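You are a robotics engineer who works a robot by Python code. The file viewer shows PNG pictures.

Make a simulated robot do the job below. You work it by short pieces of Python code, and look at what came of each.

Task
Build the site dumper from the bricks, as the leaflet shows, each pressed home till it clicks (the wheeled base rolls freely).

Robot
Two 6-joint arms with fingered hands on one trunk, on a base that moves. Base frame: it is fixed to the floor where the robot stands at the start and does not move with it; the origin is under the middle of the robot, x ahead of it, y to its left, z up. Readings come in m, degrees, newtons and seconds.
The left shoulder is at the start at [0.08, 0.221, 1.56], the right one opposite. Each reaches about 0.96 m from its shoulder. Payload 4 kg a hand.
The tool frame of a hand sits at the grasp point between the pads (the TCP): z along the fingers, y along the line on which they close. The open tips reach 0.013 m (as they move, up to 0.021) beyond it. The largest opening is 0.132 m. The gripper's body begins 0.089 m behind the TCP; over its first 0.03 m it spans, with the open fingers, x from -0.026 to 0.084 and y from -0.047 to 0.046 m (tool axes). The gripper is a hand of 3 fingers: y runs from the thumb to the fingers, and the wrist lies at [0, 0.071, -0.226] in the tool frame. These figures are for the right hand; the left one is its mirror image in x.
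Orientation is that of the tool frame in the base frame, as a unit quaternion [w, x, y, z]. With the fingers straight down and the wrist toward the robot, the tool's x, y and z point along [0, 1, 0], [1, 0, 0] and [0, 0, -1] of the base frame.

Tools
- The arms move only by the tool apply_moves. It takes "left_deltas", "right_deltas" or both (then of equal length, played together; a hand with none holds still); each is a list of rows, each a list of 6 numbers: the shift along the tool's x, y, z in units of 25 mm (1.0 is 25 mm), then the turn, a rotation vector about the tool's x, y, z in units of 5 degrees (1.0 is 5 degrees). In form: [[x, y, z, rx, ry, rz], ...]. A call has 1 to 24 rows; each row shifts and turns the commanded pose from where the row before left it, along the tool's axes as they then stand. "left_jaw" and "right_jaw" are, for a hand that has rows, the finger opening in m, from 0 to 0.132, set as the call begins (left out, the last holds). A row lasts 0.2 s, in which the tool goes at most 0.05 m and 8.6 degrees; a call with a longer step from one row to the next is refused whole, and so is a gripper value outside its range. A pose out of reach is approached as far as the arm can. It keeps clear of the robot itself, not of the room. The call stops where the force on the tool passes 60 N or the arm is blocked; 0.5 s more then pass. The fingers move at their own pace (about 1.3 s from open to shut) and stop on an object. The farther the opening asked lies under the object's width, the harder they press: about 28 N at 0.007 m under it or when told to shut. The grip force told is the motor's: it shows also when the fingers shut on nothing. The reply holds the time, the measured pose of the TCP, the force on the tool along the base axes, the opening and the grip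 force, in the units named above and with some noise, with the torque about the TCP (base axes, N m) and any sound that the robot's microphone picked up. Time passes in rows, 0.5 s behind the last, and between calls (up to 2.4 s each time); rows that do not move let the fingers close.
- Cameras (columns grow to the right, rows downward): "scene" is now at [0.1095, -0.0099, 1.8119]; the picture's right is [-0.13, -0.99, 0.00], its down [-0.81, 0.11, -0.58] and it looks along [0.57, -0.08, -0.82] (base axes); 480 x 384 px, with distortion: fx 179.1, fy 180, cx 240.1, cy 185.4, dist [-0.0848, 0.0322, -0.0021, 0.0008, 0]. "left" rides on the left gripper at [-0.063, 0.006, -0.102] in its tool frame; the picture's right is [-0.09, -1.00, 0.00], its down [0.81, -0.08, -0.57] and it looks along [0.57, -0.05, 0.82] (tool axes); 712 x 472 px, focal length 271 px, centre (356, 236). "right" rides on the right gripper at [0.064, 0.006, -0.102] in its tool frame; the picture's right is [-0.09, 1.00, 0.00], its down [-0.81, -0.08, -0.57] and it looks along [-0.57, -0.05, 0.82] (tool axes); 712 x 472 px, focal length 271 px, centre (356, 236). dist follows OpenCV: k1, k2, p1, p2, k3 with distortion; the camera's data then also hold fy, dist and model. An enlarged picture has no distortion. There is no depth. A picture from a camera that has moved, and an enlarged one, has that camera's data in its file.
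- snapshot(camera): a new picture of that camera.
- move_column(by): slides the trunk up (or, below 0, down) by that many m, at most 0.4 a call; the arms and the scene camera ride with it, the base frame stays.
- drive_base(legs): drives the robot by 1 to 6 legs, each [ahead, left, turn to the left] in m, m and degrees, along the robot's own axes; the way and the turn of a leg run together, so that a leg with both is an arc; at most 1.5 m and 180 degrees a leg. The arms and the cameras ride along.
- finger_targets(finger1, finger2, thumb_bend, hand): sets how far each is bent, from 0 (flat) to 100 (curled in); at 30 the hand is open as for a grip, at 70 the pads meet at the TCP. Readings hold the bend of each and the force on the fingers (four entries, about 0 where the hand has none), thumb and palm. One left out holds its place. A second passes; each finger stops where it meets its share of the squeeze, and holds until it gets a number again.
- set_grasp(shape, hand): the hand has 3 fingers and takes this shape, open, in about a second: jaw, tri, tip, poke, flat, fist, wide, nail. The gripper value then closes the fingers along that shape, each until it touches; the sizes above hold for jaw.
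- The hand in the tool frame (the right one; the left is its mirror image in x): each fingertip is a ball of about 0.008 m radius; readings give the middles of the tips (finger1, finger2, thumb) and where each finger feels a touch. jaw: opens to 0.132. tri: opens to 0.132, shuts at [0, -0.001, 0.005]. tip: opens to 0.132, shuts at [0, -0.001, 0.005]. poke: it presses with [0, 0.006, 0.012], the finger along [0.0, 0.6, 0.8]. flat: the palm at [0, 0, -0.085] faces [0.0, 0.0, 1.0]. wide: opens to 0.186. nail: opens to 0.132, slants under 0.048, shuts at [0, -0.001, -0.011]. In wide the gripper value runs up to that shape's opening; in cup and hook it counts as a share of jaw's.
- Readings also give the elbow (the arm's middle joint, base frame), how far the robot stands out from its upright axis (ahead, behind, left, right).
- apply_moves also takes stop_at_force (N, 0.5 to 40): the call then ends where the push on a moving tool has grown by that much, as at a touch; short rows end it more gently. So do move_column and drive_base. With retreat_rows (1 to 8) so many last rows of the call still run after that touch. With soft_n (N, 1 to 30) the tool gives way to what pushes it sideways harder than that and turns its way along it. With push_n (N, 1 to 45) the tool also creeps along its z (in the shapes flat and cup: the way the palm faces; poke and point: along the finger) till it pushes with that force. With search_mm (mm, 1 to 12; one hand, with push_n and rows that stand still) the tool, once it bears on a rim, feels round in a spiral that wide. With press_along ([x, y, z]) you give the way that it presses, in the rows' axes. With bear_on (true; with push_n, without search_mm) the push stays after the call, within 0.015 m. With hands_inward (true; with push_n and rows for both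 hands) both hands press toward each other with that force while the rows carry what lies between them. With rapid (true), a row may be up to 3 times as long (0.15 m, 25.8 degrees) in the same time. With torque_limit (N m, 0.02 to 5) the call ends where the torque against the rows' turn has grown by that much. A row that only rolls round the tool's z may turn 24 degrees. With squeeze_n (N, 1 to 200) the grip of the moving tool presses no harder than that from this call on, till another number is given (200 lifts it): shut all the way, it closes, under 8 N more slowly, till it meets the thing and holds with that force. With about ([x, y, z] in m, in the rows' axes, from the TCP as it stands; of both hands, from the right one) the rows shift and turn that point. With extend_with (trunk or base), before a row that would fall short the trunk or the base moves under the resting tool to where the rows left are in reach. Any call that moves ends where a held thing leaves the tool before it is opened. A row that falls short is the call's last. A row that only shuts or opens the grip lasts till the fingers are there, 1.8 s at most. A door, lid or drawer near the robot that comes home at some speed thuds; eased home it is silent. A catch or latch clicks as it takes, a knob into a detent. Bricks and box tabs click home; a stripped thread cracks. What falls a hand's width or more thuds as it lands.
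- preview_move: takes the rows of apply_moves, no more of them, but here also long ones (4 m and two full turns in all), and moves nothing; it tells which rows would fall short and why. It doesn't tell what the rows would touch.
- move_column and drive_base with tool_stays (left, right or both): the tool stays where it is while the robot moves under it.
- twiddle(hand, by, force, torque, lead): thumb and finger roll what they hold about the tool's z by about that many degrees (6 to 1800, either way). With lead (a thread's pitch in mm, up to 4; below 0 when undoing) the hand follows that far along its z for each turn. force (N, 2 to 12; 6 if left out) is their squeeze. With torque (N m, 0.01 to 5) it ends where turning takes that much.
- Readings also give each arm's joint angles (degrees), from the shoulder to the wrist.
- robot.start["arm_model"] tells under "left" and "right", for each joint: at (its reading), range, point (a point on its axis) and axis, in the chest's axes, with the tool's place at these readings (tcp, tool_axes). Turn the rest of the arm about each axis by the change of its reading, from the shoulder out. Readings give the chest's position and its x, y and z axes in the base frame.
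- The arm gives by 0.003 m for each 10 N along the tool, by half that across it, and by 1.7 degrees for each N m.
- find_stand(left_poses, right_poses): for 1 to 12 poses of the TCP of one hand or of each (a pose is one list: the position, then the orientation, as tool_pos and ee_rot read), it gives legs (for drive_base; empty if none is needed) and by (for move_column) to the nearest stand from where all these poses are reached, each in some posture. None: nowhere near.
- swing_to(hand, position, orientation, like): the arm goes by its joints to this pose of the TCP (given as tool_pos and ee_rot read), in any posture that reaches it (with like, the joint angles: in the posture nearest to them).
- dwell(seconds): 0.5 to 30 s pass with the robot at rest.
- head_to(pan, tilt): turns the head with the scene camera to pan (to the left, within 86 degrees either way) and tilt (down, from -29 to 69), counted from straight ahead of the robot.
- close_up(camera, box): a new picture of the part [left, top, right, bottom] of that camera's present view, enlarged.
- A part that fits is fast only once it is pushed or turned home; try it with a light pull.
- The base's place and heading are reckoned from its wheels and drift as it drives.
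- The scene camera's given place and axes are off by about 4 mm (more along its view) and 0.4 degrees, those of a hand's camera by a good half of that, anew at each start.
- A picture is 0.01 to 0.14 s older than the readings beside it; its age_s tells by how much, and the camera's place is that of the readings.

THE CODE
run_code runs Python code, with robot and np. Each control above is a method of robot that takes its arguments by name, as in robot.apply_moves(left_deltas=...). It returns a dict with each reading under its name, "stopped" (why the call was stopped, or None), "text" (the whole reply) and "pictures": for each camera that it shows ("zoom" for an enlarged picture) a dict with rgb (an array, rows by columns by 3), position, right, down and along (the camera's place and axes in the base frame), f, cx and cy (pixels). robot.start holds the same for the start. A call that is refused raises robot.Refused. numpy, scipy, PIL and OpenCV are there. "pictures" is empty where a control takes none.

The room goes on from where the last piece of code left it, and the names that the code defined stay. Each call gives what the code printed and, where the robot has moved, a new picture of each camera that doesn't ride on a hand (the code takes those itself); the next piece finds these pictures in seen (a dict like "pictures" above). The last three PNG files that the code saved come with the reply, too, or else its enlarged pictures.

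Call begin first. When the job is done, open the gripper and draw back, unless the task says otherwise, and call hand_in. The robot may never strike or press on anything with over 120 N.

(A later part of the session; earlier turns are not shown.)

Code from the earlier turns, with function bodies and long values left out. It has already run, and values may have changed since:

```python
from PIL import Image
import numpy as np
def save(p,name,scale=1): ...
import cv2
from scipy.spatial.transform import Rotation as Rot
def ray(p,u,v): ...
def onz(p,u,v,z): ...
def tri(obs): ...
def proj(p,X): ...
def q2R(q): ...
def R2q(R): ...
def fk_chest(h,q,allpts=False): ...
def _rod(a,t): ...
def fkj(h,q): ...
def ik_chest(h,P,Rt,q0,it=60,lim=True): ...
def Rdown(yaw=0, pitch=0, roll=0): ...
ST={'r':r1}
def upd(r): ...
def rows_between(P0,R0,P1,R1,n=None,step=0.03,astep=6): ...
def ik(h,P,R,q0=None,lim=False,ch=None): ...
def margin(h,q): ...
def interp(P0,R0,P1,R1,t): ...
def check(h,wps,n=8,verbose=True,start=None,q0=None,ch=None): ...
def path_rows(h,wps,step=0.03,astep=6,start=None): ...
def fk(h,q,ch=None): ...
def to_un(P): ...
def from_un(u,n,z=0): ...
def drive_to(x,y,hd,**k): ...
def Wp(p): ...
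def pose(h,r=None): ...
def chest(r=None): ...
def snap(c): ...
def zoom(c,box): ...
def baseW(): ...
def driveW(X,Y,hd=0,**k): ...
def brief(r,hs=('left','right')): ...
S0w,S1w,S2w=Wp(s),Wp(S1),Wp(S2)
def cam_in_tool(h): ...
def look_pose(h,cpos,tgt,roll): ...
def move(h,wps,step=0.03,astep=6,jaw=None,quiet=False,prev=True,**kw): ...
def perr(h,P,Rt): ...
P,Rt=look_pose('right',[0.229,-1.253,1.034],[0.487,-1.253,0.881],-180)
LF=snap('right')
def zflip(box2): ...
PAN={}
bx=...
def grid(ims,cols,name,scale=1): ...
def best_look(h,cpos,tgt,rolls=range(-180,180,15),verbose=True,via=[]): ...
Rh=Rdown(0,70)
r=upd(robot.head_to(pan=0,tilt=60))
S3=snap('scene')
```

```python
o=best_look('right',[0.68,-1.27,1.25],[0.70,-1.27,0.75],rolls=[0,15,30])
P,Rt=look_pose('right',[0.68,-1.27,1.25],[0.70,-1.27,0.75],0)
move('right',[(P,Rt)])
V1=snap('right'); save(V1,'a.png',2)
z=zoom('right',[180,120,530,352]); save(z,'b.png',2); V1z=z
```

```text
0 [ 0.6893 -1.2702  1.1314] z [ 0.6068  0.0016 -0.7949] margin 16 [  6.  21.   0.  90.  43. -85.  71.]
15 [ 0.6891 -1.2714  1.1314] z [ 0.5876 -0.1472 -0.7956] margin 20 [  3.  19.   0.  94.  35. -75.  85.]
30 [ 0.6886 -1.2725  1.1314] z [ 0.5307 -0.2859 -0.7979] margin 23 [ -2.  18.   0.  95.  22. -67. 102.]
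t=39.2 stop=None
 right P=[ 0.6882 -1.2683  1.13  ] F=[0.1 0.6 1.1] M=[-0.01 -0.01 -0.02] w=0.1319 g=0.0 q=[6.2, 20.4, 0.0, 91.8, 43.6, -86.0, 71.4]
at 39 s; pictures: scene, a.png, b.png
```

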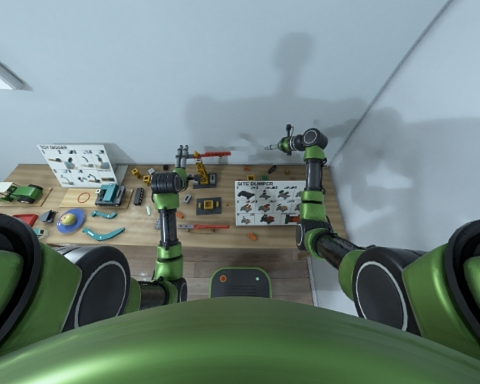

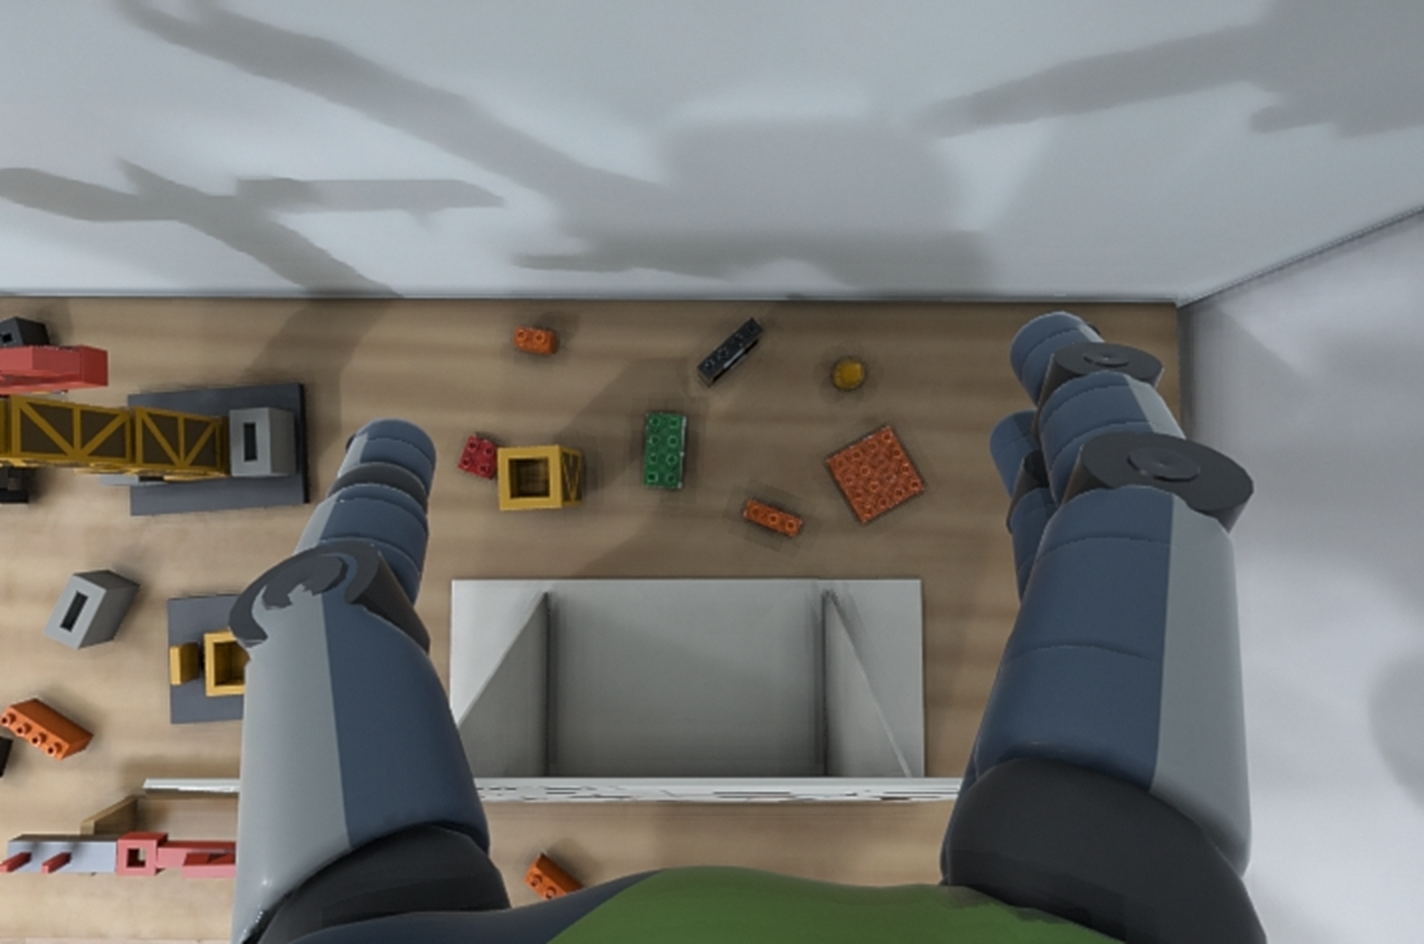

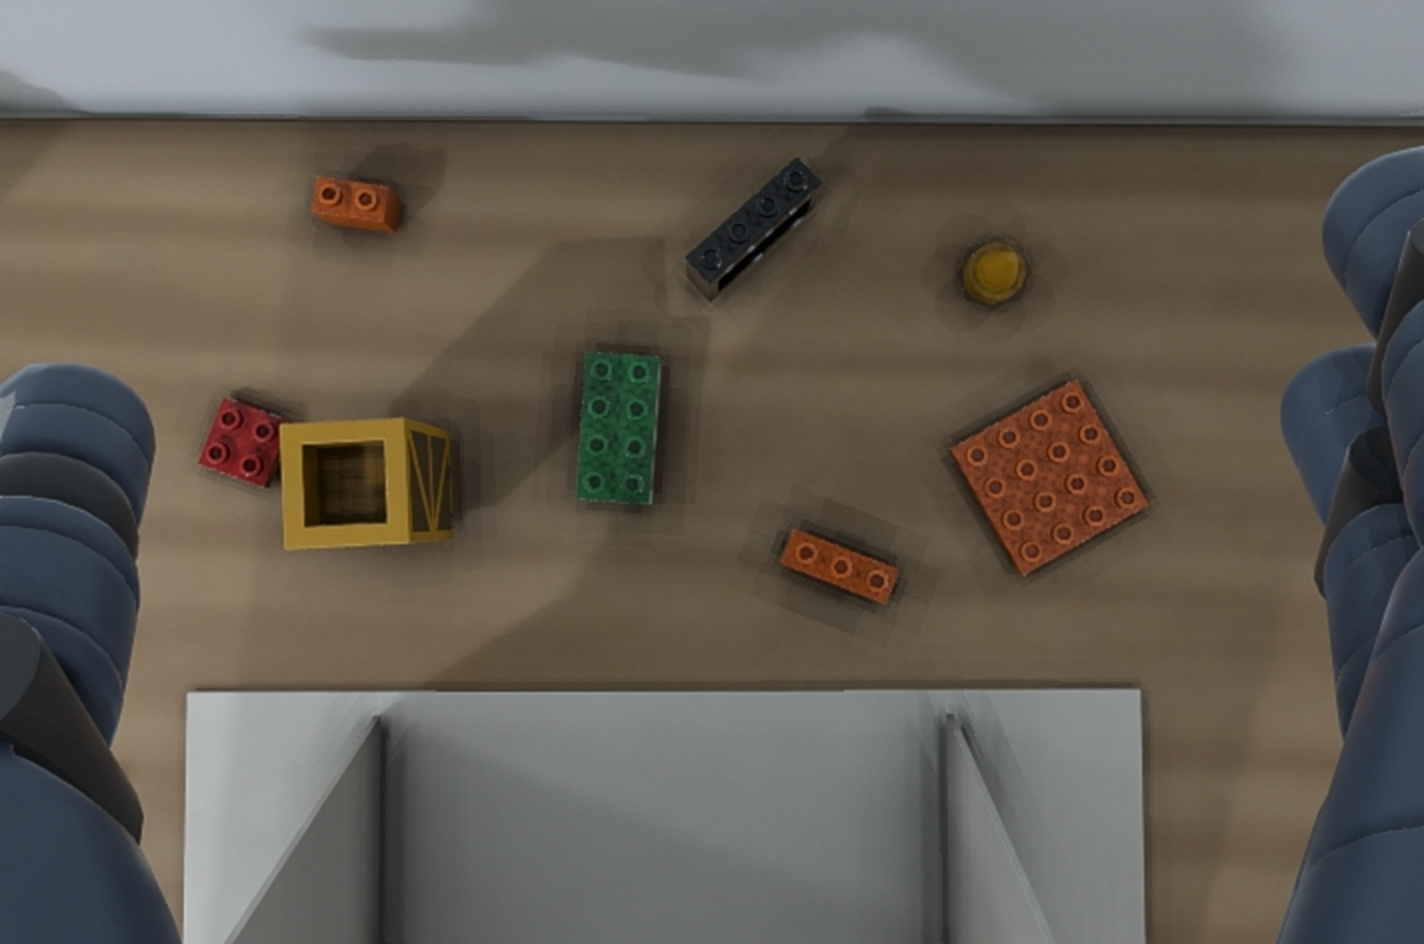

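```python
for nm,(u,v,zz) in dict(o12=(348,196,.769),win=(753,218,.79),green=(617,427,.769),o13=(841,567,.769),plate=(1051,477,.756),red=(240,442,.756),lat=(345,485,.81),cone=(995,272,.76),wallL=(100,120,.75),wallR=(1300,126,.75),standL=(188,692,.753),standR=(1140,689,.753)).items():
    print(nm,onz(V1z,u/2,v/2,zz))
o=best_look('left',[0.55,-0.66,1.25],[0.57,-0.66,0.75],rolls=[-30,-15,0,15,30])
P,Rt=look_pose('left',[0.55,-0.66,1.25],[0.57,-0.66,0.75],0)
move('left',[([0.53,-0.7,1.18],pose('left')[1]),(P,Rt)])
V2=snap('left'); save(V2,'a.png',2)
```

```text
o12 [ 0.8169 -1.1038  0.769 ]
win [ 0.8027 -1.2818  0.79  ]
green [ 0.7157 -1.2235  0.769 ]
o13 [ 0.6553 -1.3216  0.769 ]
plate [ 0.6956 -1.4171  0.756 ]
red [ 0.7088 -1.0531  0.756 ]
lat [ 0.6885 -1.1189  0.81  ]
cone [ 0.7871 -1.3912  0.76  ]
wallL [ 0.8569 -0.9826  0.75  ]
wallR [ 0.8578 -1.5338  0.75  ]
standL [ 0.5966 -1.0311  0.753 ]
standR [ 0.6011 -1.4574  0.753 ]
-30 [ 0.5604 -0.6566  1.13  ] z [ 0.5319  0.287  -0.7967] margin 23 [ 28.   5.   0. 112.  40. -84.  81.]
-15 [ 0.5611 -0.6581  1.1301] z [ 0.5891  0.1479 -0.7944] margin 18 [ 32.   8.   0. 108.  48. -95.  68.]
0 [ 0.5613 -0.6598  1.1301] z [ 0.6084 -0.0013 -0.7936] margin 8 [  35.   13.    0.  102.   53. -106.   56.]
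t=43.8 stop=None
 left P=[ 0.5612 -0.6594  1.1303] F=[0.5 0.2 0.3] M=[-0.02 -0.02 -0.01] w=0.1322 g=0.2 q=[35.3, 12.3, 0.0, 103.1, 53.2, -107.4, 56.6]
at 44 s; pictures: scene, a.png
```

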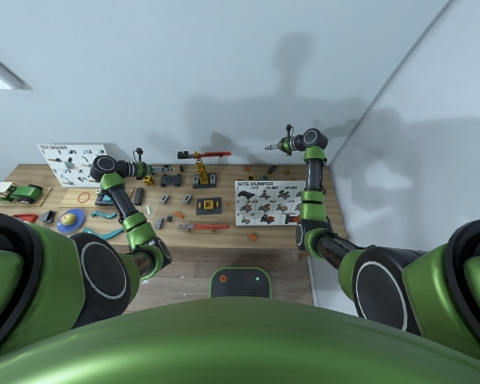

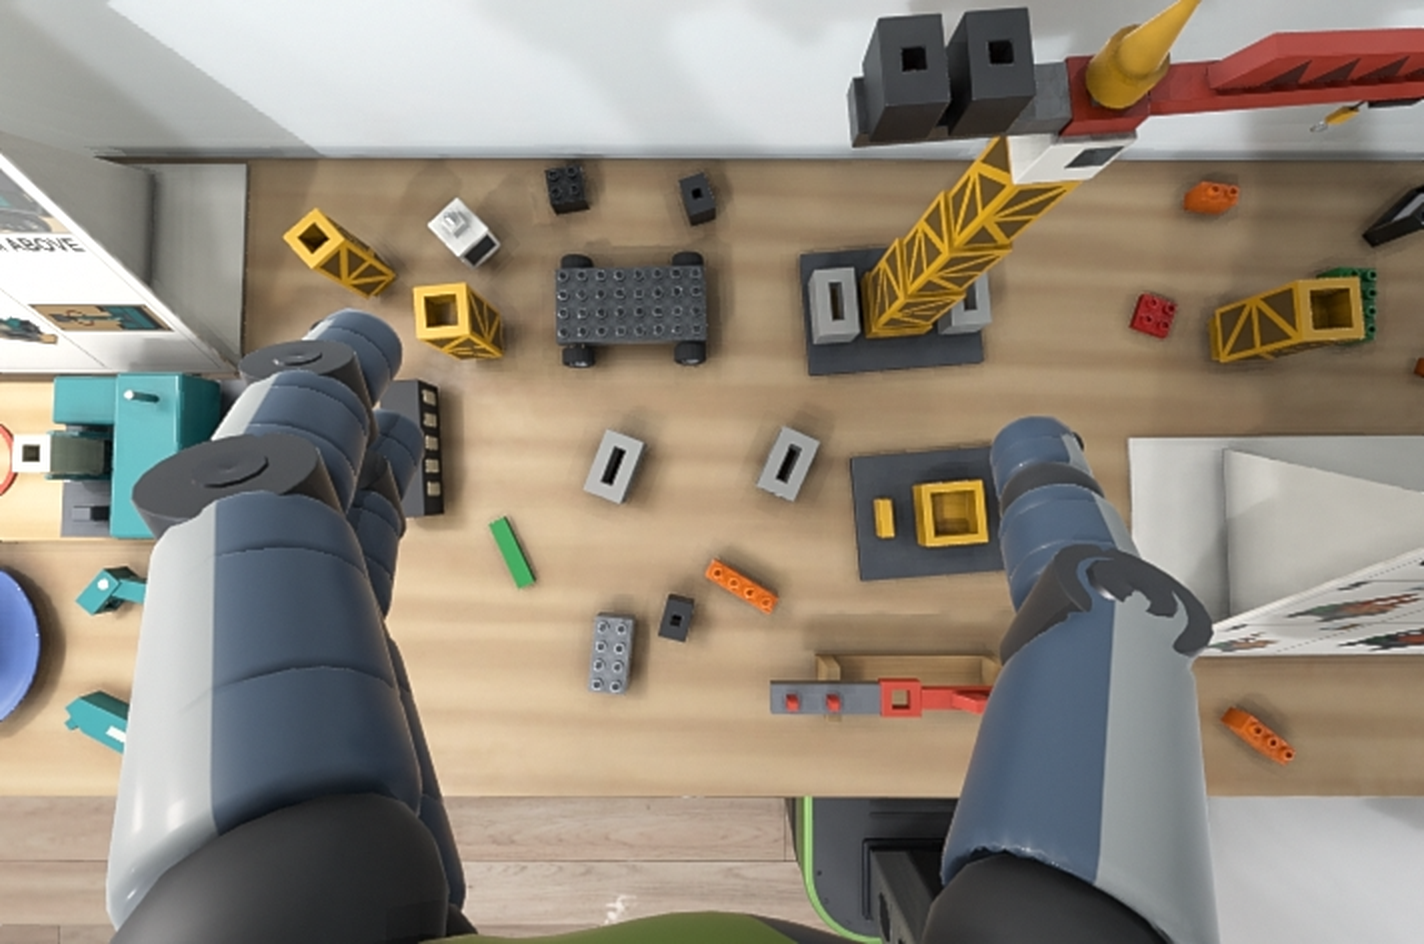

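```python
for nm,(u,v,zz) in dict(bTL=(557,268,.78),bTR=(707,266,.78),bBL=(557,343,.78),bBR=(706,341,.78),black=(565,183,.769),tile=(511,552,.756),grey=(610,653,.769),o14=(741,586,.769),cw1=(676,620,.78),cw2=(697,195,.78),gb1=(614,465,.78),gb2=(789,463,.78),lat1=(440,305,.82),lat2=(313,237,.82),cab=(455,220,.79),bar=(432,450,.77),o13f=(1262,738,.769),red=(1155,314,.756),edgeL=(450,796,.75),edgeR=(1300,797,.75),wallL=(300,157,.75),wallR=(1300,161,.75),craneBL=(808,375,.755),craneTL=(801,254,.755),craneBR=(983,362,.755),b2BL=(860,580,.755),b2TL=(851,457,.755),jibL=(771,697,.79),digger=(220,450,.8)).items():
    print(nm,onz(V2,u/2,v/2,zz))
print('round',onz(S3,569/2.5,510/2.5,.76))
print('red tri',tri([(V2,1155/2,314/2),(V1z,120,221)]))
print('o12 tri',tri([(V2,1220/2,193/2),(V1z,174,98)]))
print('lat top',tri([(V2,1330/2,310/2),(V1z,345/2,485/2)]))
print('crane cw',tri([(V2,915/2,57/2),(S2w,472/2.5,394/2.5)]))
print('jib end',tri([(V1,107/2,365/2),(S2w,577/2.5,394/2.5),(S3,577/2.5,384/2.5)]))
print('leaf TL',tri([(V1,146/2,784/2),(S2w,585/2.5,443/2.5),(S3,587/2.5,452/2.5)]))
z=zoom('left',[230,70,400,190]); save(z,'a.png',2); V2a=z
z=zoom('left',[230,240,410,360]); save(z,'b.png',2); V2b=z
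```

```text
bTL [ 0.7489 -0.5234  0.78  ]
bTR [ 0.7506 -0.655   0.78  ]
bBL [ 0.6825 -0.524   0.78  ]
bBR [ 0.6841 -0.654   0.78  ]
black [ 0.8316 -0.5267  0.769 ]
tile [ 0.4985 -0.4775  0.756 ]
grey [ 0.4121 -0.5699  0.769 ]
o14 [ 0.47   -0.6845  0.769 ]
cw1 [ 0.4431 -0.6282  0.78  ]
cw2 [ 0.8143 -0.6462  0.78  ]
gb1 [ 0.5758 -0.5744  0.78  ]
gb2 [ 0.5774 -0.7258  0.78  ]
lat1 [ 0.7021 -0.4416  0.82  ]
lat2 [ 0.7575 -0.3386  0.82  ]
cab [ 0.7868 -0.438   0.79  ]
bar [ 0.5898 -0.4117  0.77  ]
o13f [ 0.3383 -1.1368  0.769 ]
red [ 0.7156 -1.067   0.756 ]
edgeL [ 0.2799 -0.4235  0.75  ]
edgeR [ 0.2777 -1.1878  0.75  ]
wallL [ 0.8678 -0.272   0.75  ]
wallR [ 0.8635 -1.2136  0.75  ]
craneBL [ 0.6596 -0.7473  0.755 ]
craneTL [ 0.7725 -0.7418  0.755 ]
craneBR [ 0.6715 -0.9082  0.755 ]
b2BL [ 0.4728 -0.7928  0.755 ]
b2TL [ 0.5842 -0.7859  0.755 ]
jibL [ 0.3818 -0.708   0.79  ]
digger [ 0.5876 -0.2517  0.8   ]
round [ 0.547  -0.9858  0.76  ]
red tri (array([ 0.7099, -1.0576,  0.7675]), [0.0018829726292078548, 0.0018829726292075072])
o12 tri (array([ 0.8145, -1.1075,  0.7806]), [0.0008744530487873212, 0.000874453048787079])
lat top (array([ 0.6888, -1.1294,  0.8418]), [0.0011317673405226716, 0.0011317673405225673])
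crane cw (array([ 0.7213, -0.7384,  1.0406]), [0.0019877866633115, 0.001987786663311255])
jib end (array([ 0.7304, -1.0145,  1.0273]), [0.001240613651060304, 0.0010461621792931866, 0.002059242407869179])
leaf TL (array([ 0.5573, -1.0376,  1.0243]), [0.0005933767242565462, 0.0009308749916493692, 0.0009393109048078941])
at 44 s; pictures: a.png, b.png
```

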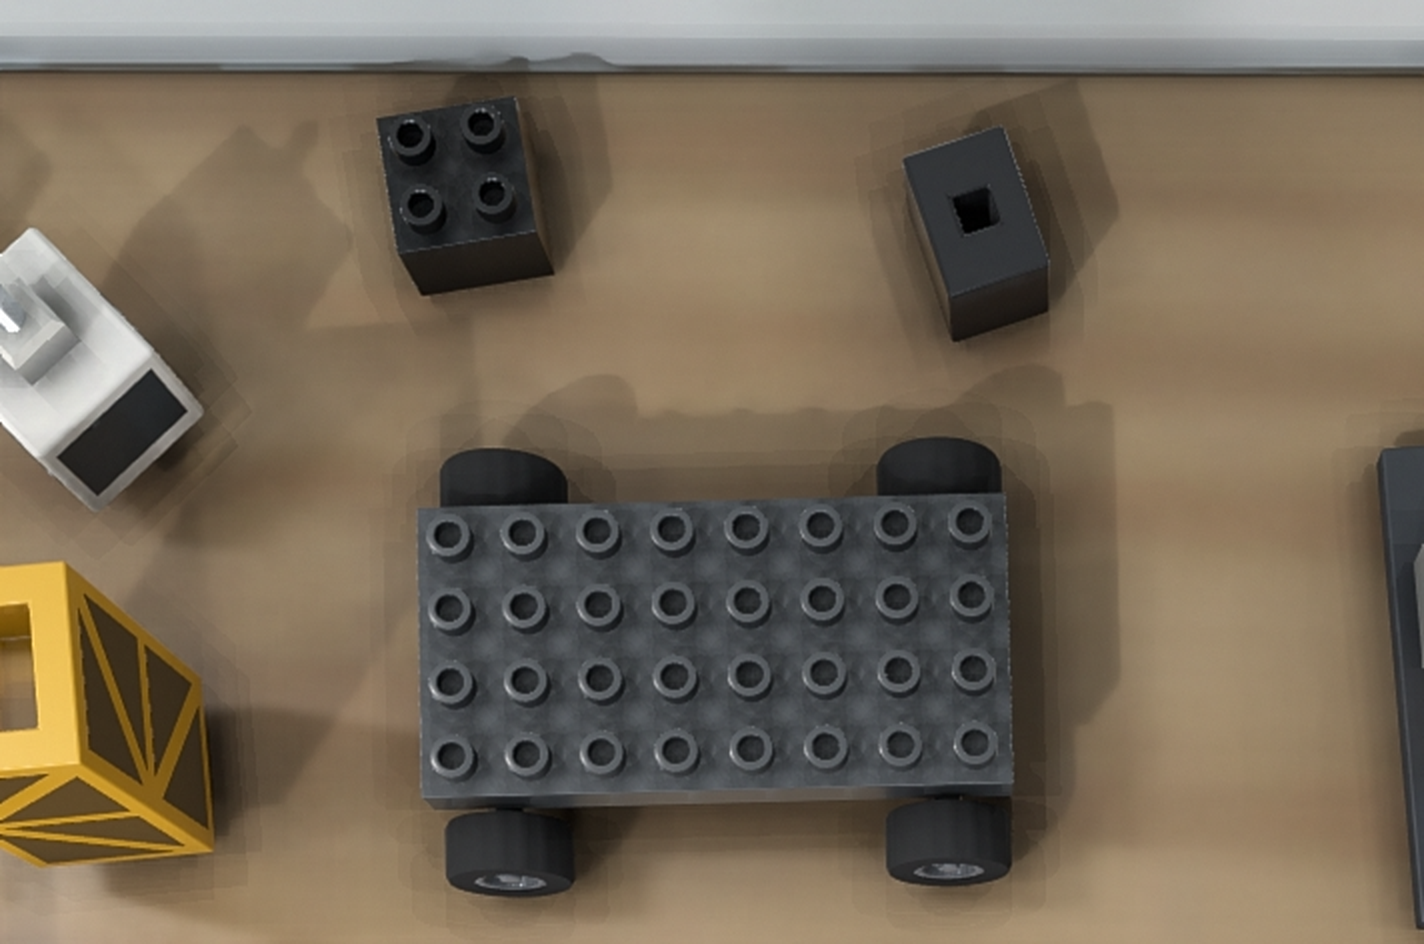

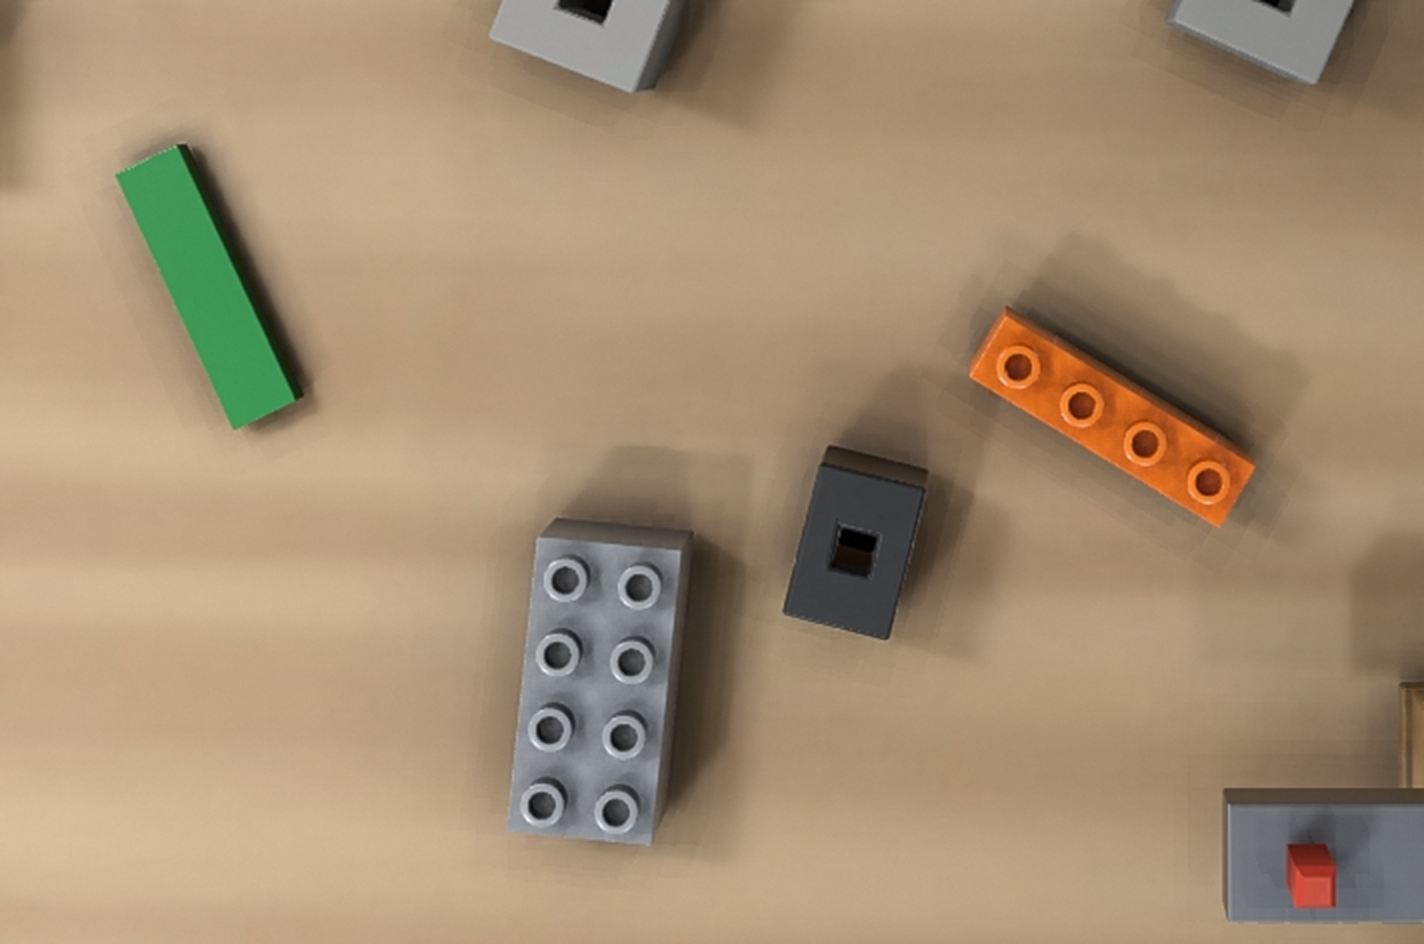

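```python
o=best_look('left',[0.40,-0.62,1.2],[0.1,-1.0,0.8])
```

```text
at 44 s; pictures: none, as the robot has not moved
```

```python
print('A');o=best_look('left',[0.40,-0.66,1.15],[0.25,-0.85,0.75])
print('B');o=best_look('left',[0.35,-0.66,1.10],[0.25,-0.75,0.75])
print('C');o=best_look('left',[0.30,-0.66,1.10],[0.25,-1.05,0.75])
```

```text
A
-105 [ 0.3588 -0.7032  1.0454] z [-0.4801  0.1767 -0.8592] margin 7 [ 15.  -3.   0. 114. -10. -97. 165.]
-90 [ 0.3603 -0.7029  1.0447] z [-0.3432  0.1944 -0.9189] margin 16 [ 18.  -7.   0. 119.   1. -92. 152.]
-75 [ 0.3619 -0.7031  1.0441] z [-0.2008  0.1761 -0.9637] margin 14 [ 24. -10.   0. 122.  14. -90. 137.]
-60 [ 0.3635 -0.7036  1.0438] z [-0.0625  0.1232 -0.9904] margin 12 [ 30. -12.   0. 123.  27. -92. 122.]
-45 [ 0.3649 -0.7046  1.0437] z [ 0.0622  0.0393 -0.9973] margin 10 [ 37. -11.   0. 122.  40. -97. 106.]
-30 [ 0.3661 -0.7058  1.0438] z [ 0.1647 -0.0699 -0.9839] margin 8 [  43.  -10.    0.  118.   51. -106.   93.]
B
-105 [ 0.3157 -0.6828  0.9868] z [-0.3969  0.3445 -0.8508] margin 7 [ 14. -15.   0. 114. -17. -77. 165.]
-90 [ 0.3173 -0.6825  0.9863] z [-0.2547  0.3632 -0.8962] margin 18 [ 19. -19.   0. 118.  -5. -72. 147.]
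-75 [ 0.319  -0.6827  0.9858] z [-0.11    0.3438 -0.9326] margin 16 [ 26. -22.   0. 121.  11. -70. 126.]
-60 [ 0.3205 -0.6833  0.9855] z [ 0.0273  0.2876 -0.9574] margin 14 [ 35. -23.   0. 121.  26. -76. 104.]
-45 [ 0.3219 -0.6843  0.9854] z [ 0.1479  0.1985 -0.9689] margin 11 [ 43. -21.   0. 120.  37. -86.  85.]
-30 [ 0.323  -0.6856  0.9854] z [ 0.2436  0.0824 -0.9664] margin 9 [ 49. -18.   0. 116.  45. -99.  70.]
C
-105 [ 0.2861 -0.7449  1.0157] z [-0.2824 -0.2315 -0.931 ] margin 11 [ 33. -18.   0. 124.  18. -90. 161.]
-90 [ 0.2877 -0.7447  1.0153] z [-0.1367 -0.2185 -0.9662] margin 14 [ 39. -22.   0. 125.  31. -86. 144.]
-75 [ 0.2894 -0.7449  1.0152] z [ 0.013  -0.2319 -0.9726] margin 12 [ 47. -24.   0. 125.  44. -88. 126.]
-60 [ 0.291  -0.7453  1.0154] z [ 0.1565 -0.2708 -0.9498] margin 11 [ 55. -24.   0. 122.  56. -94. 109.]
-45 [ 0.2925 -0.7459  1.0159] z [ 0.284  -0.3325 -0.8993] margin 9 [  62.  -22.    0.  117.   66. -104.   94.]
at 44 s; pictures: none, as the robot has not moved
```

```python
P,Rt=look_pose('left',[0.30,-0.66,1.10],[0.25,-1.05,0.75],-90)
move('left',[(P,Rt)])
V3=snap('left'); Image.fromarray(V3['rgb']).resize((1424,944),Image.LANCZOS).save('a.png')
def jaw(h,w,n=1,**k):
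    r=upd(robot.apply_moves(**{h+'_deltas':[[0]*6]*n,h+'_jaw':float(w)},**k)); return r
ims=[]
for sh in ('jaw','tri','tip','nail'):
    upd(robot.set_grasp(shape=sh,hand='left'))
    for w in (0.08,0.064,0.045,0.032,0.016,0.0):
        r=jaw('left',w)
        print(sh,w,r['left_grip_width'],r['left_fingertips'],r['left_bend'])
        if w in(0.064,0.016): ims.append(Image.fromarray(snap('left')['rgb']))
grid(ims,2,'b.png',1)
```

```text
t=48.6 stop=None
 left P=[ 0.2887 -0.7448  1.0132] F=[ 0.1 -0.4  0.8] M=[-0.02 -0.04  0.  ] w=0.1322 g=0.0 q=[39.9, -21.9, 0.0, 125.4, 31.0, -85.7, 143.3]
jaw 0.08 0.0814 [[-0.0123, 0.047, 0.0066], [0.0116, 0.0476, 0.0057], [-0.0002, -0.0481, 0.0057]] [46.0, 46.0, 45.0]
jaw 0.064 0.0576 [[-0.0127, 0.0372, 0.0051], [0.0121, 0.0371, 0.0052], [-0.0007, -0.038, 0.0043]] [53.0, 53.0, 53.0]
jaw 0.045 0.0433 [[-0.0115, 0.0296, 0.0061], [0.0117, 0.0302, 0.0058], [-0.0001, -0.0306, 0.0037]] [56.0, 56.0, 57.0]
jaw 0.032 0.031 [[-0.0119, 0.0227, 0.004], [0.0115, 0.0224, 0.0054], [0.0001, -0.0243, 0.0043]] [61.0, 61.0, 61.0]
jaw 0.016 0.0161 [[-0.0122, 0.0151, 0.0053], [0.0123, 0.0155, 0.0045], [0.0, -0.0161, 0.0044]] [66.0, 66.0, 65.0]
jaw 0.0 0.0003 [[-0.0121, 0.003, 0.0028], [0.0118, 0.0029, 0.0036], [0.0001, 0.0015, 0.0005]] [73.0, 73.0, 73.0]
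tri 0.08 0.081 [[-0.0118, 0.0487, 0.0048], [0.0118, 0.0473, 0.0047], [-0.0005, -0.0486, 0.0052]] [46.0, 46.0, 45.0]
tri 0.064 0.0625 [[-0.0118, 0.0389, 0.0045], [0.012, 0.0385, 0.005], [0.0001, -0.04, 0.0037]] [51.0, 51.0, 51.0]
tri 0.045 0.0452 [[-0.0121, 0.0301, 0.0058], [0.012, 0.03, 0.0055], [-0.0007, -0.032, 0.0046]] [57.0, 57.0, 56.0]
tri 0.032 0.0322 [[-0.0125, 0.0239, 0.005], [0.0118, 0.0245, 0.0055], [-0.0002, -0.0247, 0.0036]] [61.0, 61.0, 60.0]
tri 0.016 0.0152 [[-0.0117, 0.0163, 0.0063], [0.0114, 0.017, 0.0061], [0.0001, -0.0161, 0.0049]] [65.0, 65.0, 65.0]
tri 0.0 0.0002 [[-0.0129, 0.0011, 0.003], [0.0123, 0.0013, 0.0027], [0.0, -0.0002, -0.0003]] [73.0, 73.0, 75.0]
tip 0.08 0.08 [[-0.0126, 0.0477, 0.0064], [0.012, 0.0479, 0.0057], [-0.0002, -0.0477, 0.0038]] [46.0, 46.0, 46.0]
tip 0.064 0.0631 [[-0.0123, 0.0388, 0.0049], [0.0127, 0.0393, 0.0049], [-0.0005, -0.0409, 0.0047]] [51.0, 51.0, 51.0]
tip 0.045 0.0452 [[-0.0127, 0.0308, 0.0055], [0.0121, 0.0298, 0.0046], [0.0004, -0.0312, 0.0039]] [56.0, 56.0, 56.0]
tip 0.032 0.033 [[-0.0121, 0.0221, 0.0057], [0.0124, 0.0233, 0.0048], [-0.0001, -0.0248, 0.0041]] [61.0, 61.0, 60.0]
tip 0.016 0.0144 [[-0.012, 0.0163, 0.0047], [0.0123, 0.0153, 0.0055], [-0.0002, -0.0153, 0.0042]] [66.0, 66.0, 65.0]
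tip 0.0 0.0 [[-0.0122, 0.0013, 0.0037], [0.0121, 0.0009, 0.0033], [0.0003, 0.0, 0.0002]] [73.0, 73.0, 74.0]
nail 0.08 0.081 [[-0.0115, 0.0479, 0.0054], [0.0121, 0.0478, 0.0059], [-0.0001, -0.0493, 0.0054]] [46.0, 46.0, 45.0]
nail 0.064 0.0653 [[-0.0119, 0.0393, 0.0013], [0.0121, 0.0393, 0.002], [-0.0004, -0.0402, 0.0007]] [52.0, 52.0, 48.0]
nail 0.045 0.045 [[-0.0119, 0.0304, -0.0101], [0.0122, 0.0302, -0.011], [0.0006, -0.0312, -0.0119]] [60.0, 60.0, 48.0]
nail 0.032 0.0315 [[-0.0126, 0.0217, -0.012], [0.0118, 0.0222, -0.0123], [0.0008, -0.0221, -0.0147]] [67.0, 67.0, 48.0]
nail 0.016 0.016 [[-0.0124, 0.0155, -0.0108], [0.0124, 0.0155, -0.0112], [-0.0003, -0.017, -0.0118]] [71.0, 71.0, 51.0]
nail 0.0 0.0001 [[-0.0118, 0.0016, -0.0141], [0.0122, 0.0018, -0.0145], [0.0004, -0.0007, -0.0166]] [78.0, 78.0, 63.0]
at 85 s; pictures: scene, a.png, b.png
```

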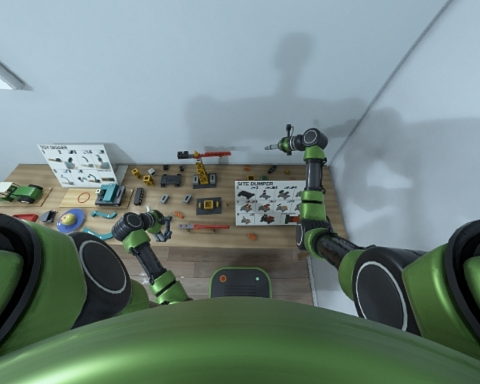

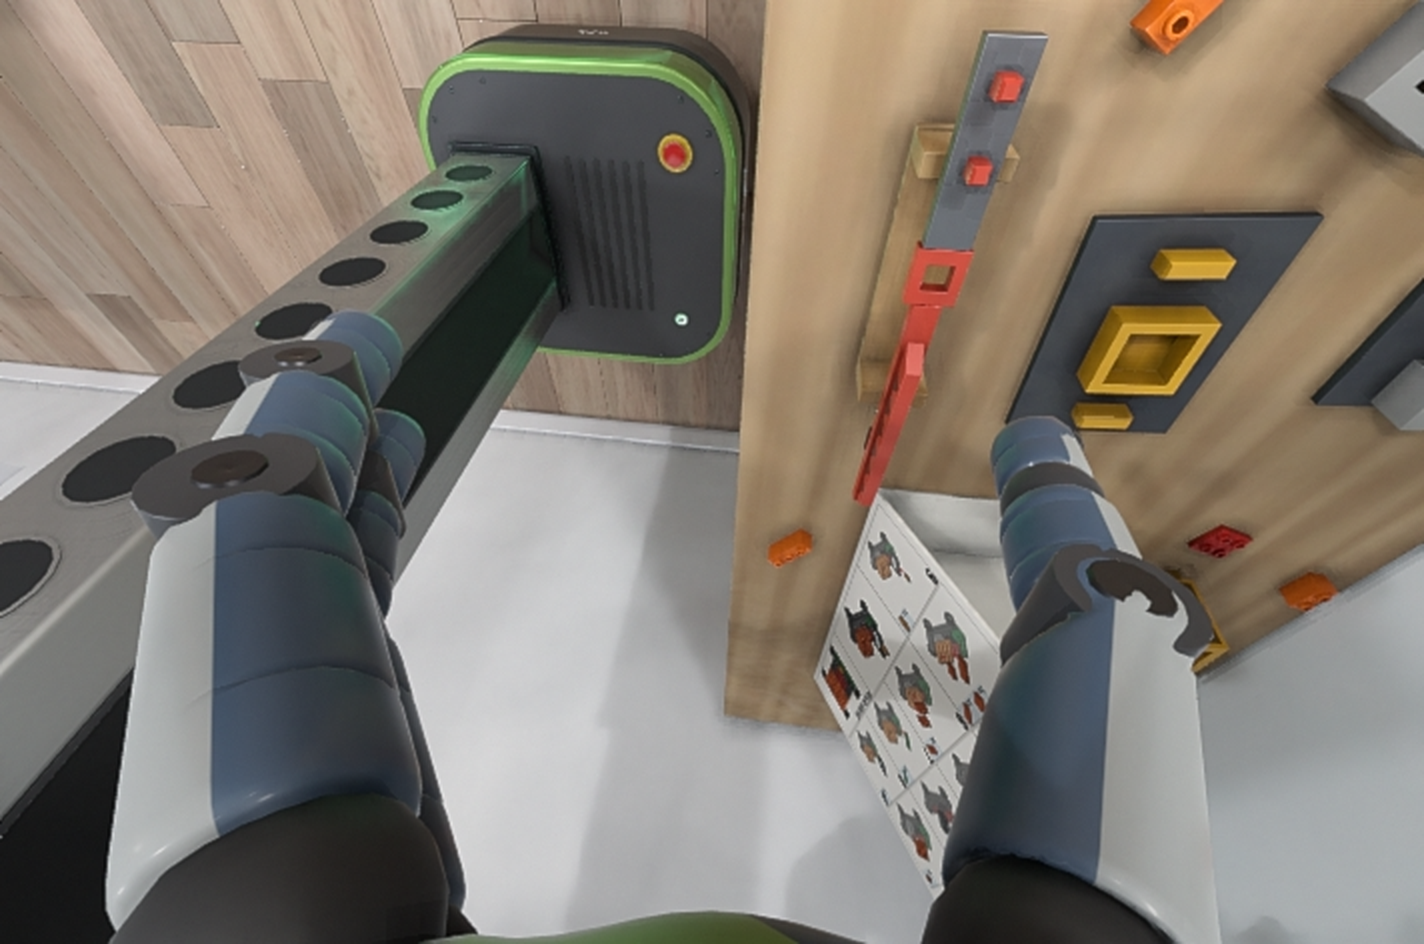

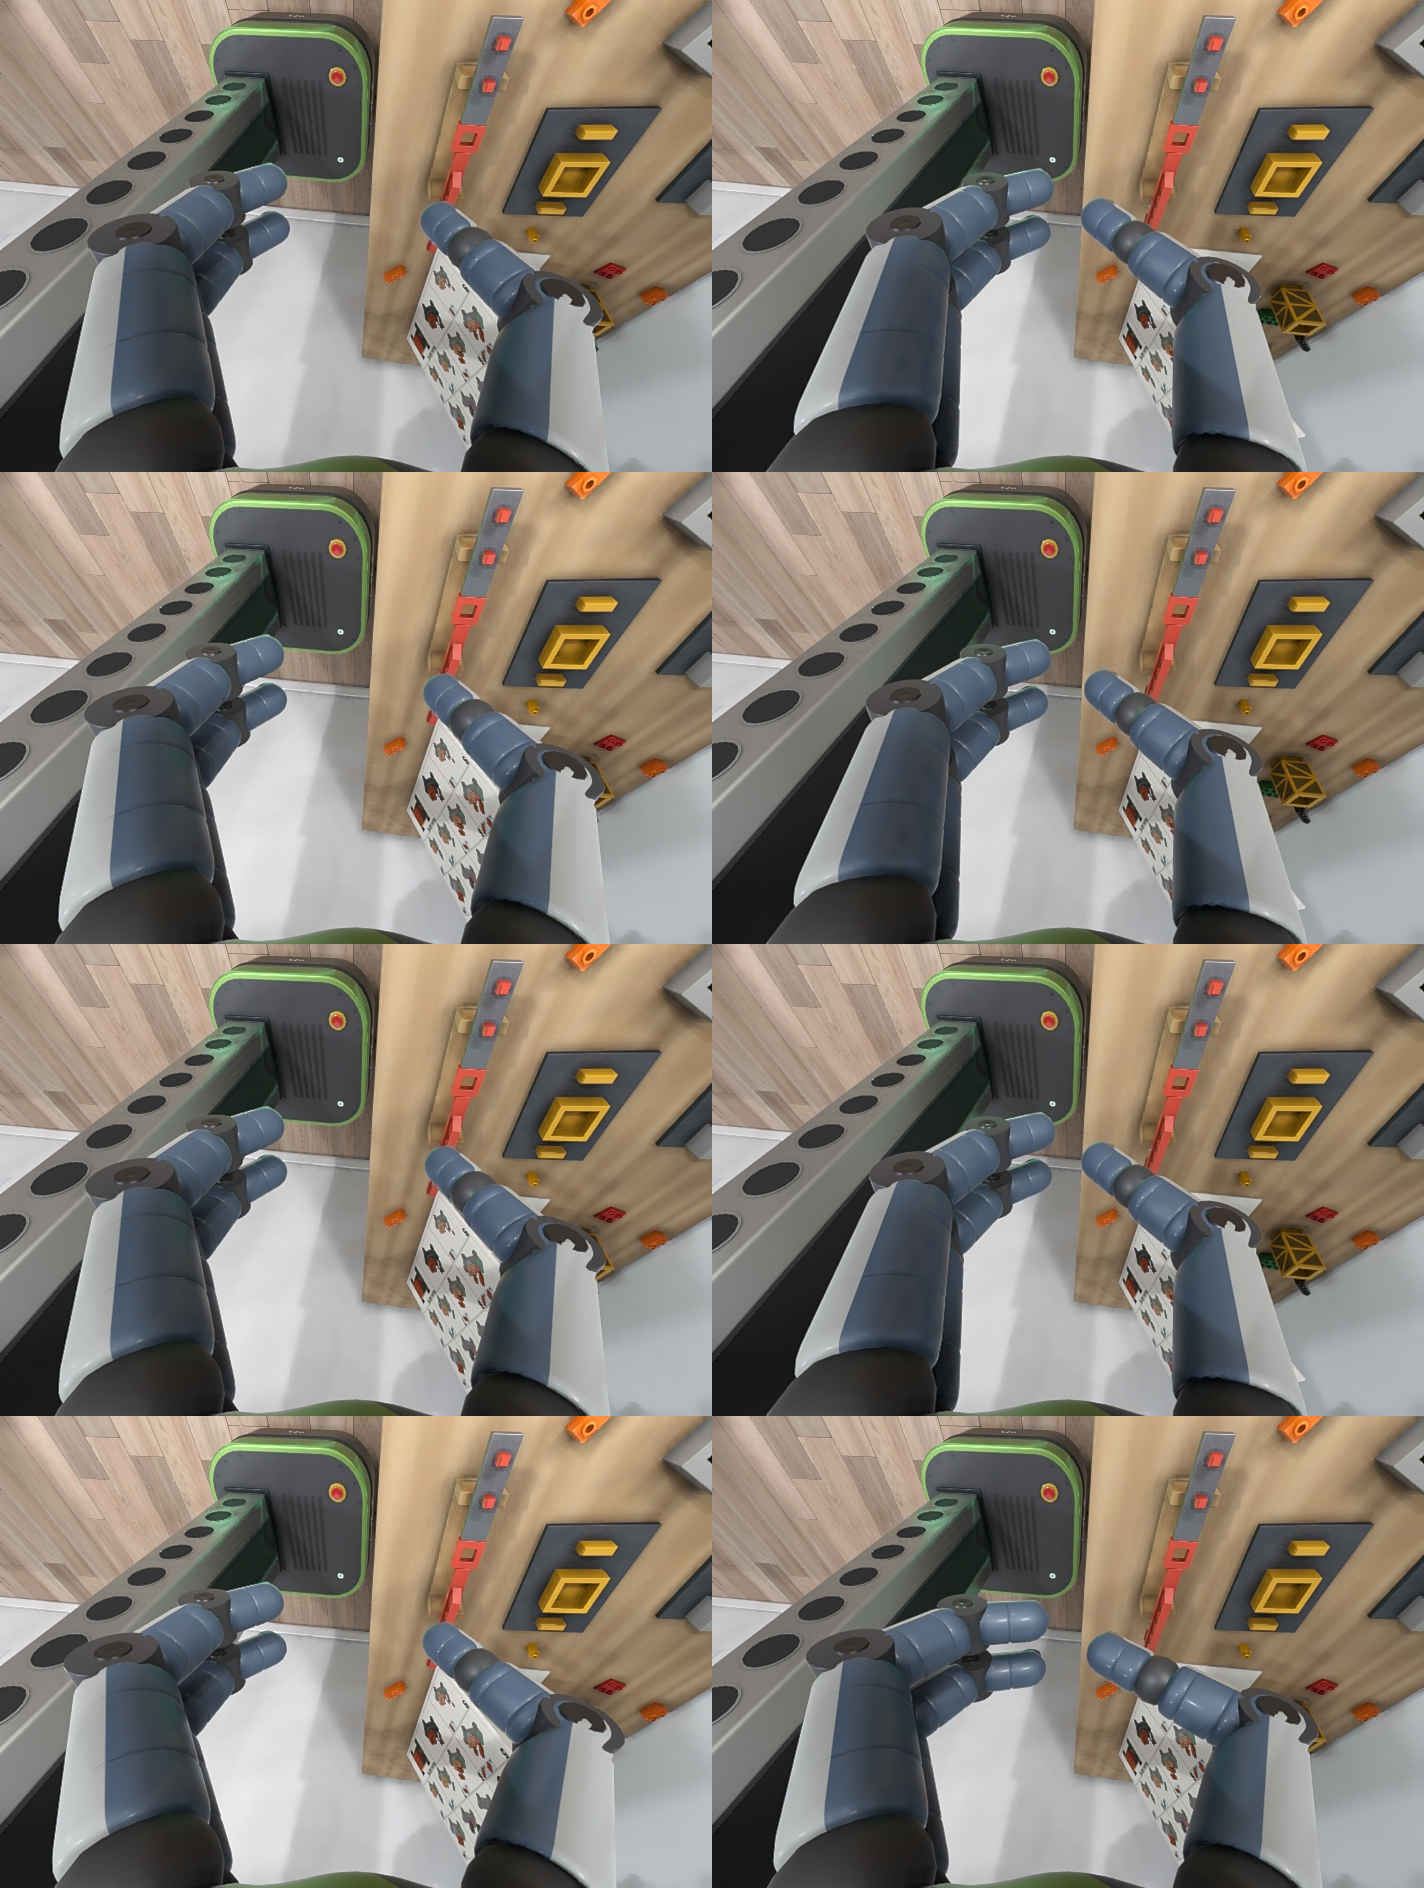

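```python
def rectify(p,O,ex,ey,xr,yr,res=0.0002):
    xs=np.arange(xr[0],xr[1],res);ys=np.arange(yr[0],yr[1],res)
    XX,YY=np.meshgrid(xs,ys); pts=O+XX.reshape(-1,1)*ex+YY.reshape(-1,1)*ey
    uv=proj(p,pts).reshape(len(ys),len(xs),2).astype(np.float32)
    return cv2.remap(p['rgb'],uv[...,0],uv[...,1],cv2.INTER_CUBIC)
def gridlines(im,xr,yr,res,stp=0.01):
    im=im.copy()
    for x in np.arange(np.ceil(xr[0]/stp)*stp,xr[1],stp):
        u=int(round((x-xr[0])/res)); cv2.line(im,(u,0),(u,im.shape[0]),(255,255,0),1); cv2.putText(im,'%d'%round(x*1000),(u+2,12),0,0.4,(255,0,0),1)
    for y in np.arange(np.ceil(yr[0]/stp)*stp,yr[1],stp):
        v=int(round((y-yr[0])/res)); cv2.line(im,(0,v),(im.shape[1],v),(255,255,0),1); cv2.putText(im,'%d'%round(y*1000),(2,v-2),0,0.4,(255,0,0),1)
    return im
upd(robot.set_grasp(shape='jaw',hand='left'))
ims=[]
for w in (0.064,0.032,0.016):
    r=jaw('left',w,4); p=snap('left'); P,Rr=pose('left'); print(r['left_grip_width'],r['left_fingertips'])
    xr=(-0.09,0.09);yr=(-0.07,0.025)
    a=rectify(p,P,Rr[:,1],Rr[:,2],xr,yr); b=rectify(p,P-0.012*Rr[:,0],Rr[:,1],Rr[:,2],xr,yr)
    a[:,a.shape[1]//2:]=b[:,a.shape[1]//2:]
    ims.append(Image.fromarray(gridlines(a,xr,yr,0.0002)))
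grid(ims,1,'a.png')
print(onz(V3,540/2,160/2,0.25),onz(V3,565/2,305/2,0.25),onz(V3,735/2,200/2,0.25))
```

```text
0.063 [[-0.0112, 0.0398, 0.004], [0.012, 0.0397, 0.0047], [0.0006, -0.0404, 0.0039]]
0.0299 [[-0.0124, 0.0241, 0.0061], [0.0118, 0.0237, 0.0059], [-0.0002, -0.0249, 0.0038]]
0.0163 [[-0.0113, 0.0161, 0.0051], [0.0123, 0.016, 0.0052], [0.0005, -0.0164, 0.0042]]
[-0.0749 -0.9468  0.25  ] [-0.0866 -1.1883  0.25  ] [ 0.2195 -0.9893  0.25  ]
at 94 s; pictures: scene, a.png
```

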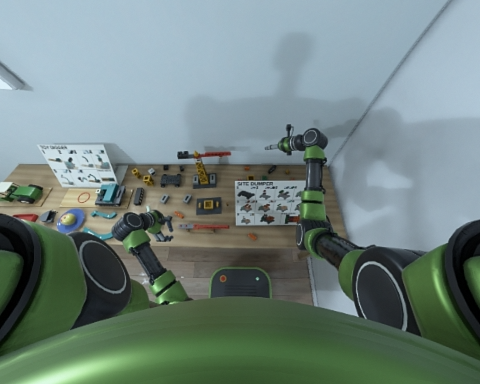

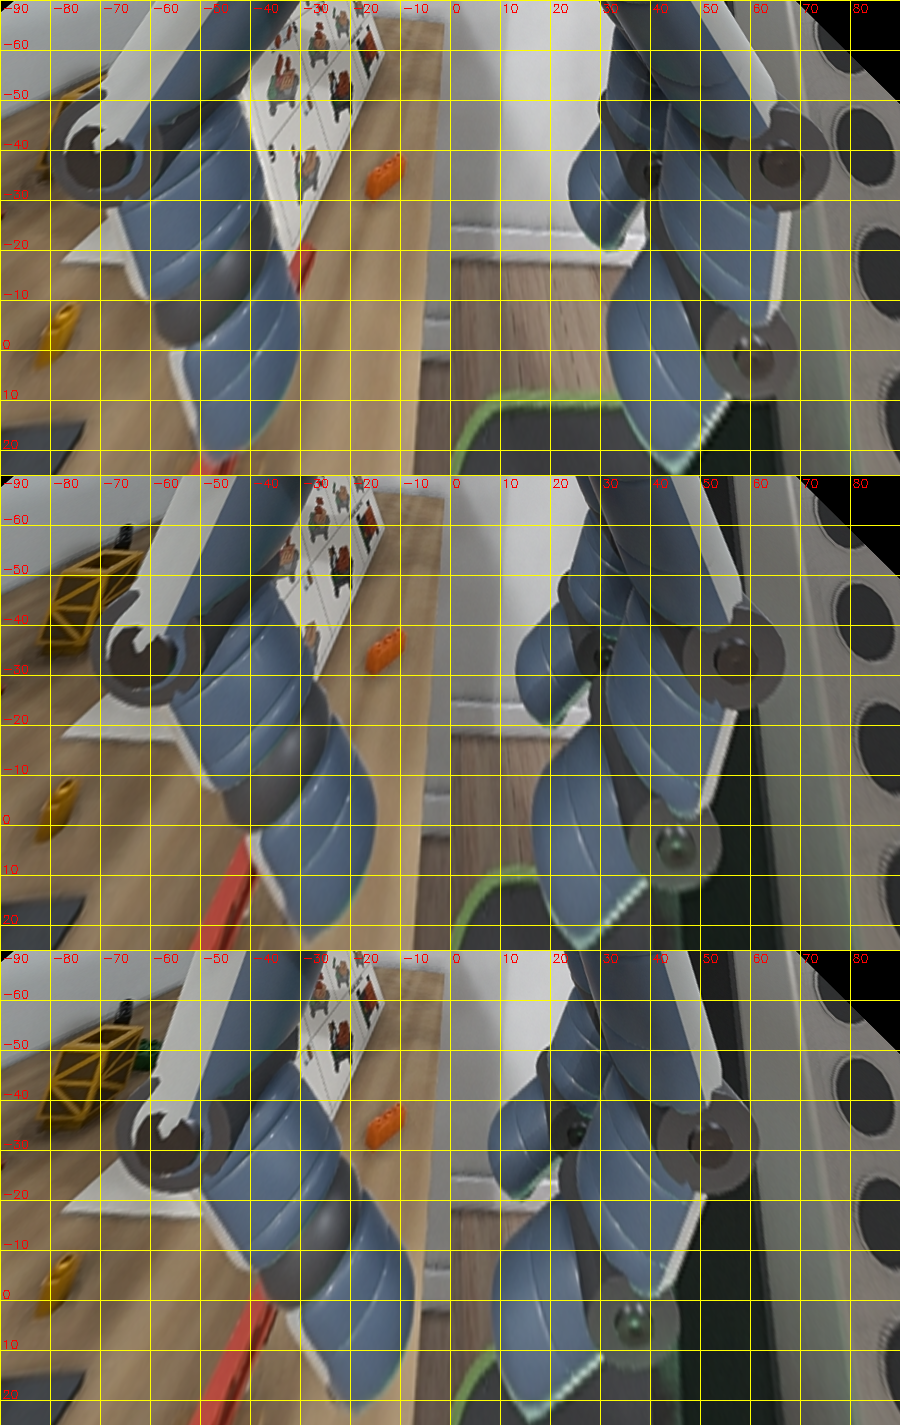

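```python
def armpts(h,q=None,ch=None):
    c,C=ch or chest(); q=ST['r'][h+'_joint angles'] if q is None else q
    p,Rr,J,pts=fkj(h,q); return [c+C@x for x in pts],c+C@p,C@Rr,[C@J[3:,i] for i in range(6)]
def overlay_arm(z,h):
    im=z['rgb'].copy(); pts,P,Rr,axs=armpts(h)
    for i,x in enumerate(pts+[P]):
        uv=proj(z,x)[0]; d=(x-z['position'])@z['along']
        if d<=0: continue
        cv2.circle(im,tuple(int(a) for a in uv),3,(255,0,0),-1)
        cv2.circle(im,tuple(int(a) for a in uv),int(0.05*z['f']/d),(255,255,0),1)
        cv2.putText(im,str(i),tuple(int(a)+4 for a in uv),0,0.5,(255,0,0),1)
    return Image.fromarray(im)
z=zoom('scene',[255,112,345,200]); a=overlay_arm(z,'right')
z=zoom('scene',[100,195,190,283]); b=overlay_arm(z,'left')
grid([a,b],2,'a.png',1.6)
pts,P,Rr,axs=armpts('right'); print([Rr.T@(x-P) for x in pts],[Rr.T@a for a in axs])
```

```text
[array([-0.1746, -0.0071, -0.8024]), array([-0.2373, -0.0126, -0.7201]), array([-0.3128,  0.0017, -0.3511]), array([-0.2197,  0.0244, -0.2861]), array([ 0.0001,  0.0707, -0.2256]), array([ 0.    ,  0.0257, -0.1719])] [array([-0.6057, -0.0531,  0.7939]), array([-0.1855,  0.9797, -0.0759]), array([-0.1855,  0.9797, -0.0759]), array([0.9448, 0.199 , 0.2602]), array([-0.3206,  0.7256,  0.6088]), array([-0.    , -0.6428,  0.766 ])]
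at 94 s; pictures: a.png
```

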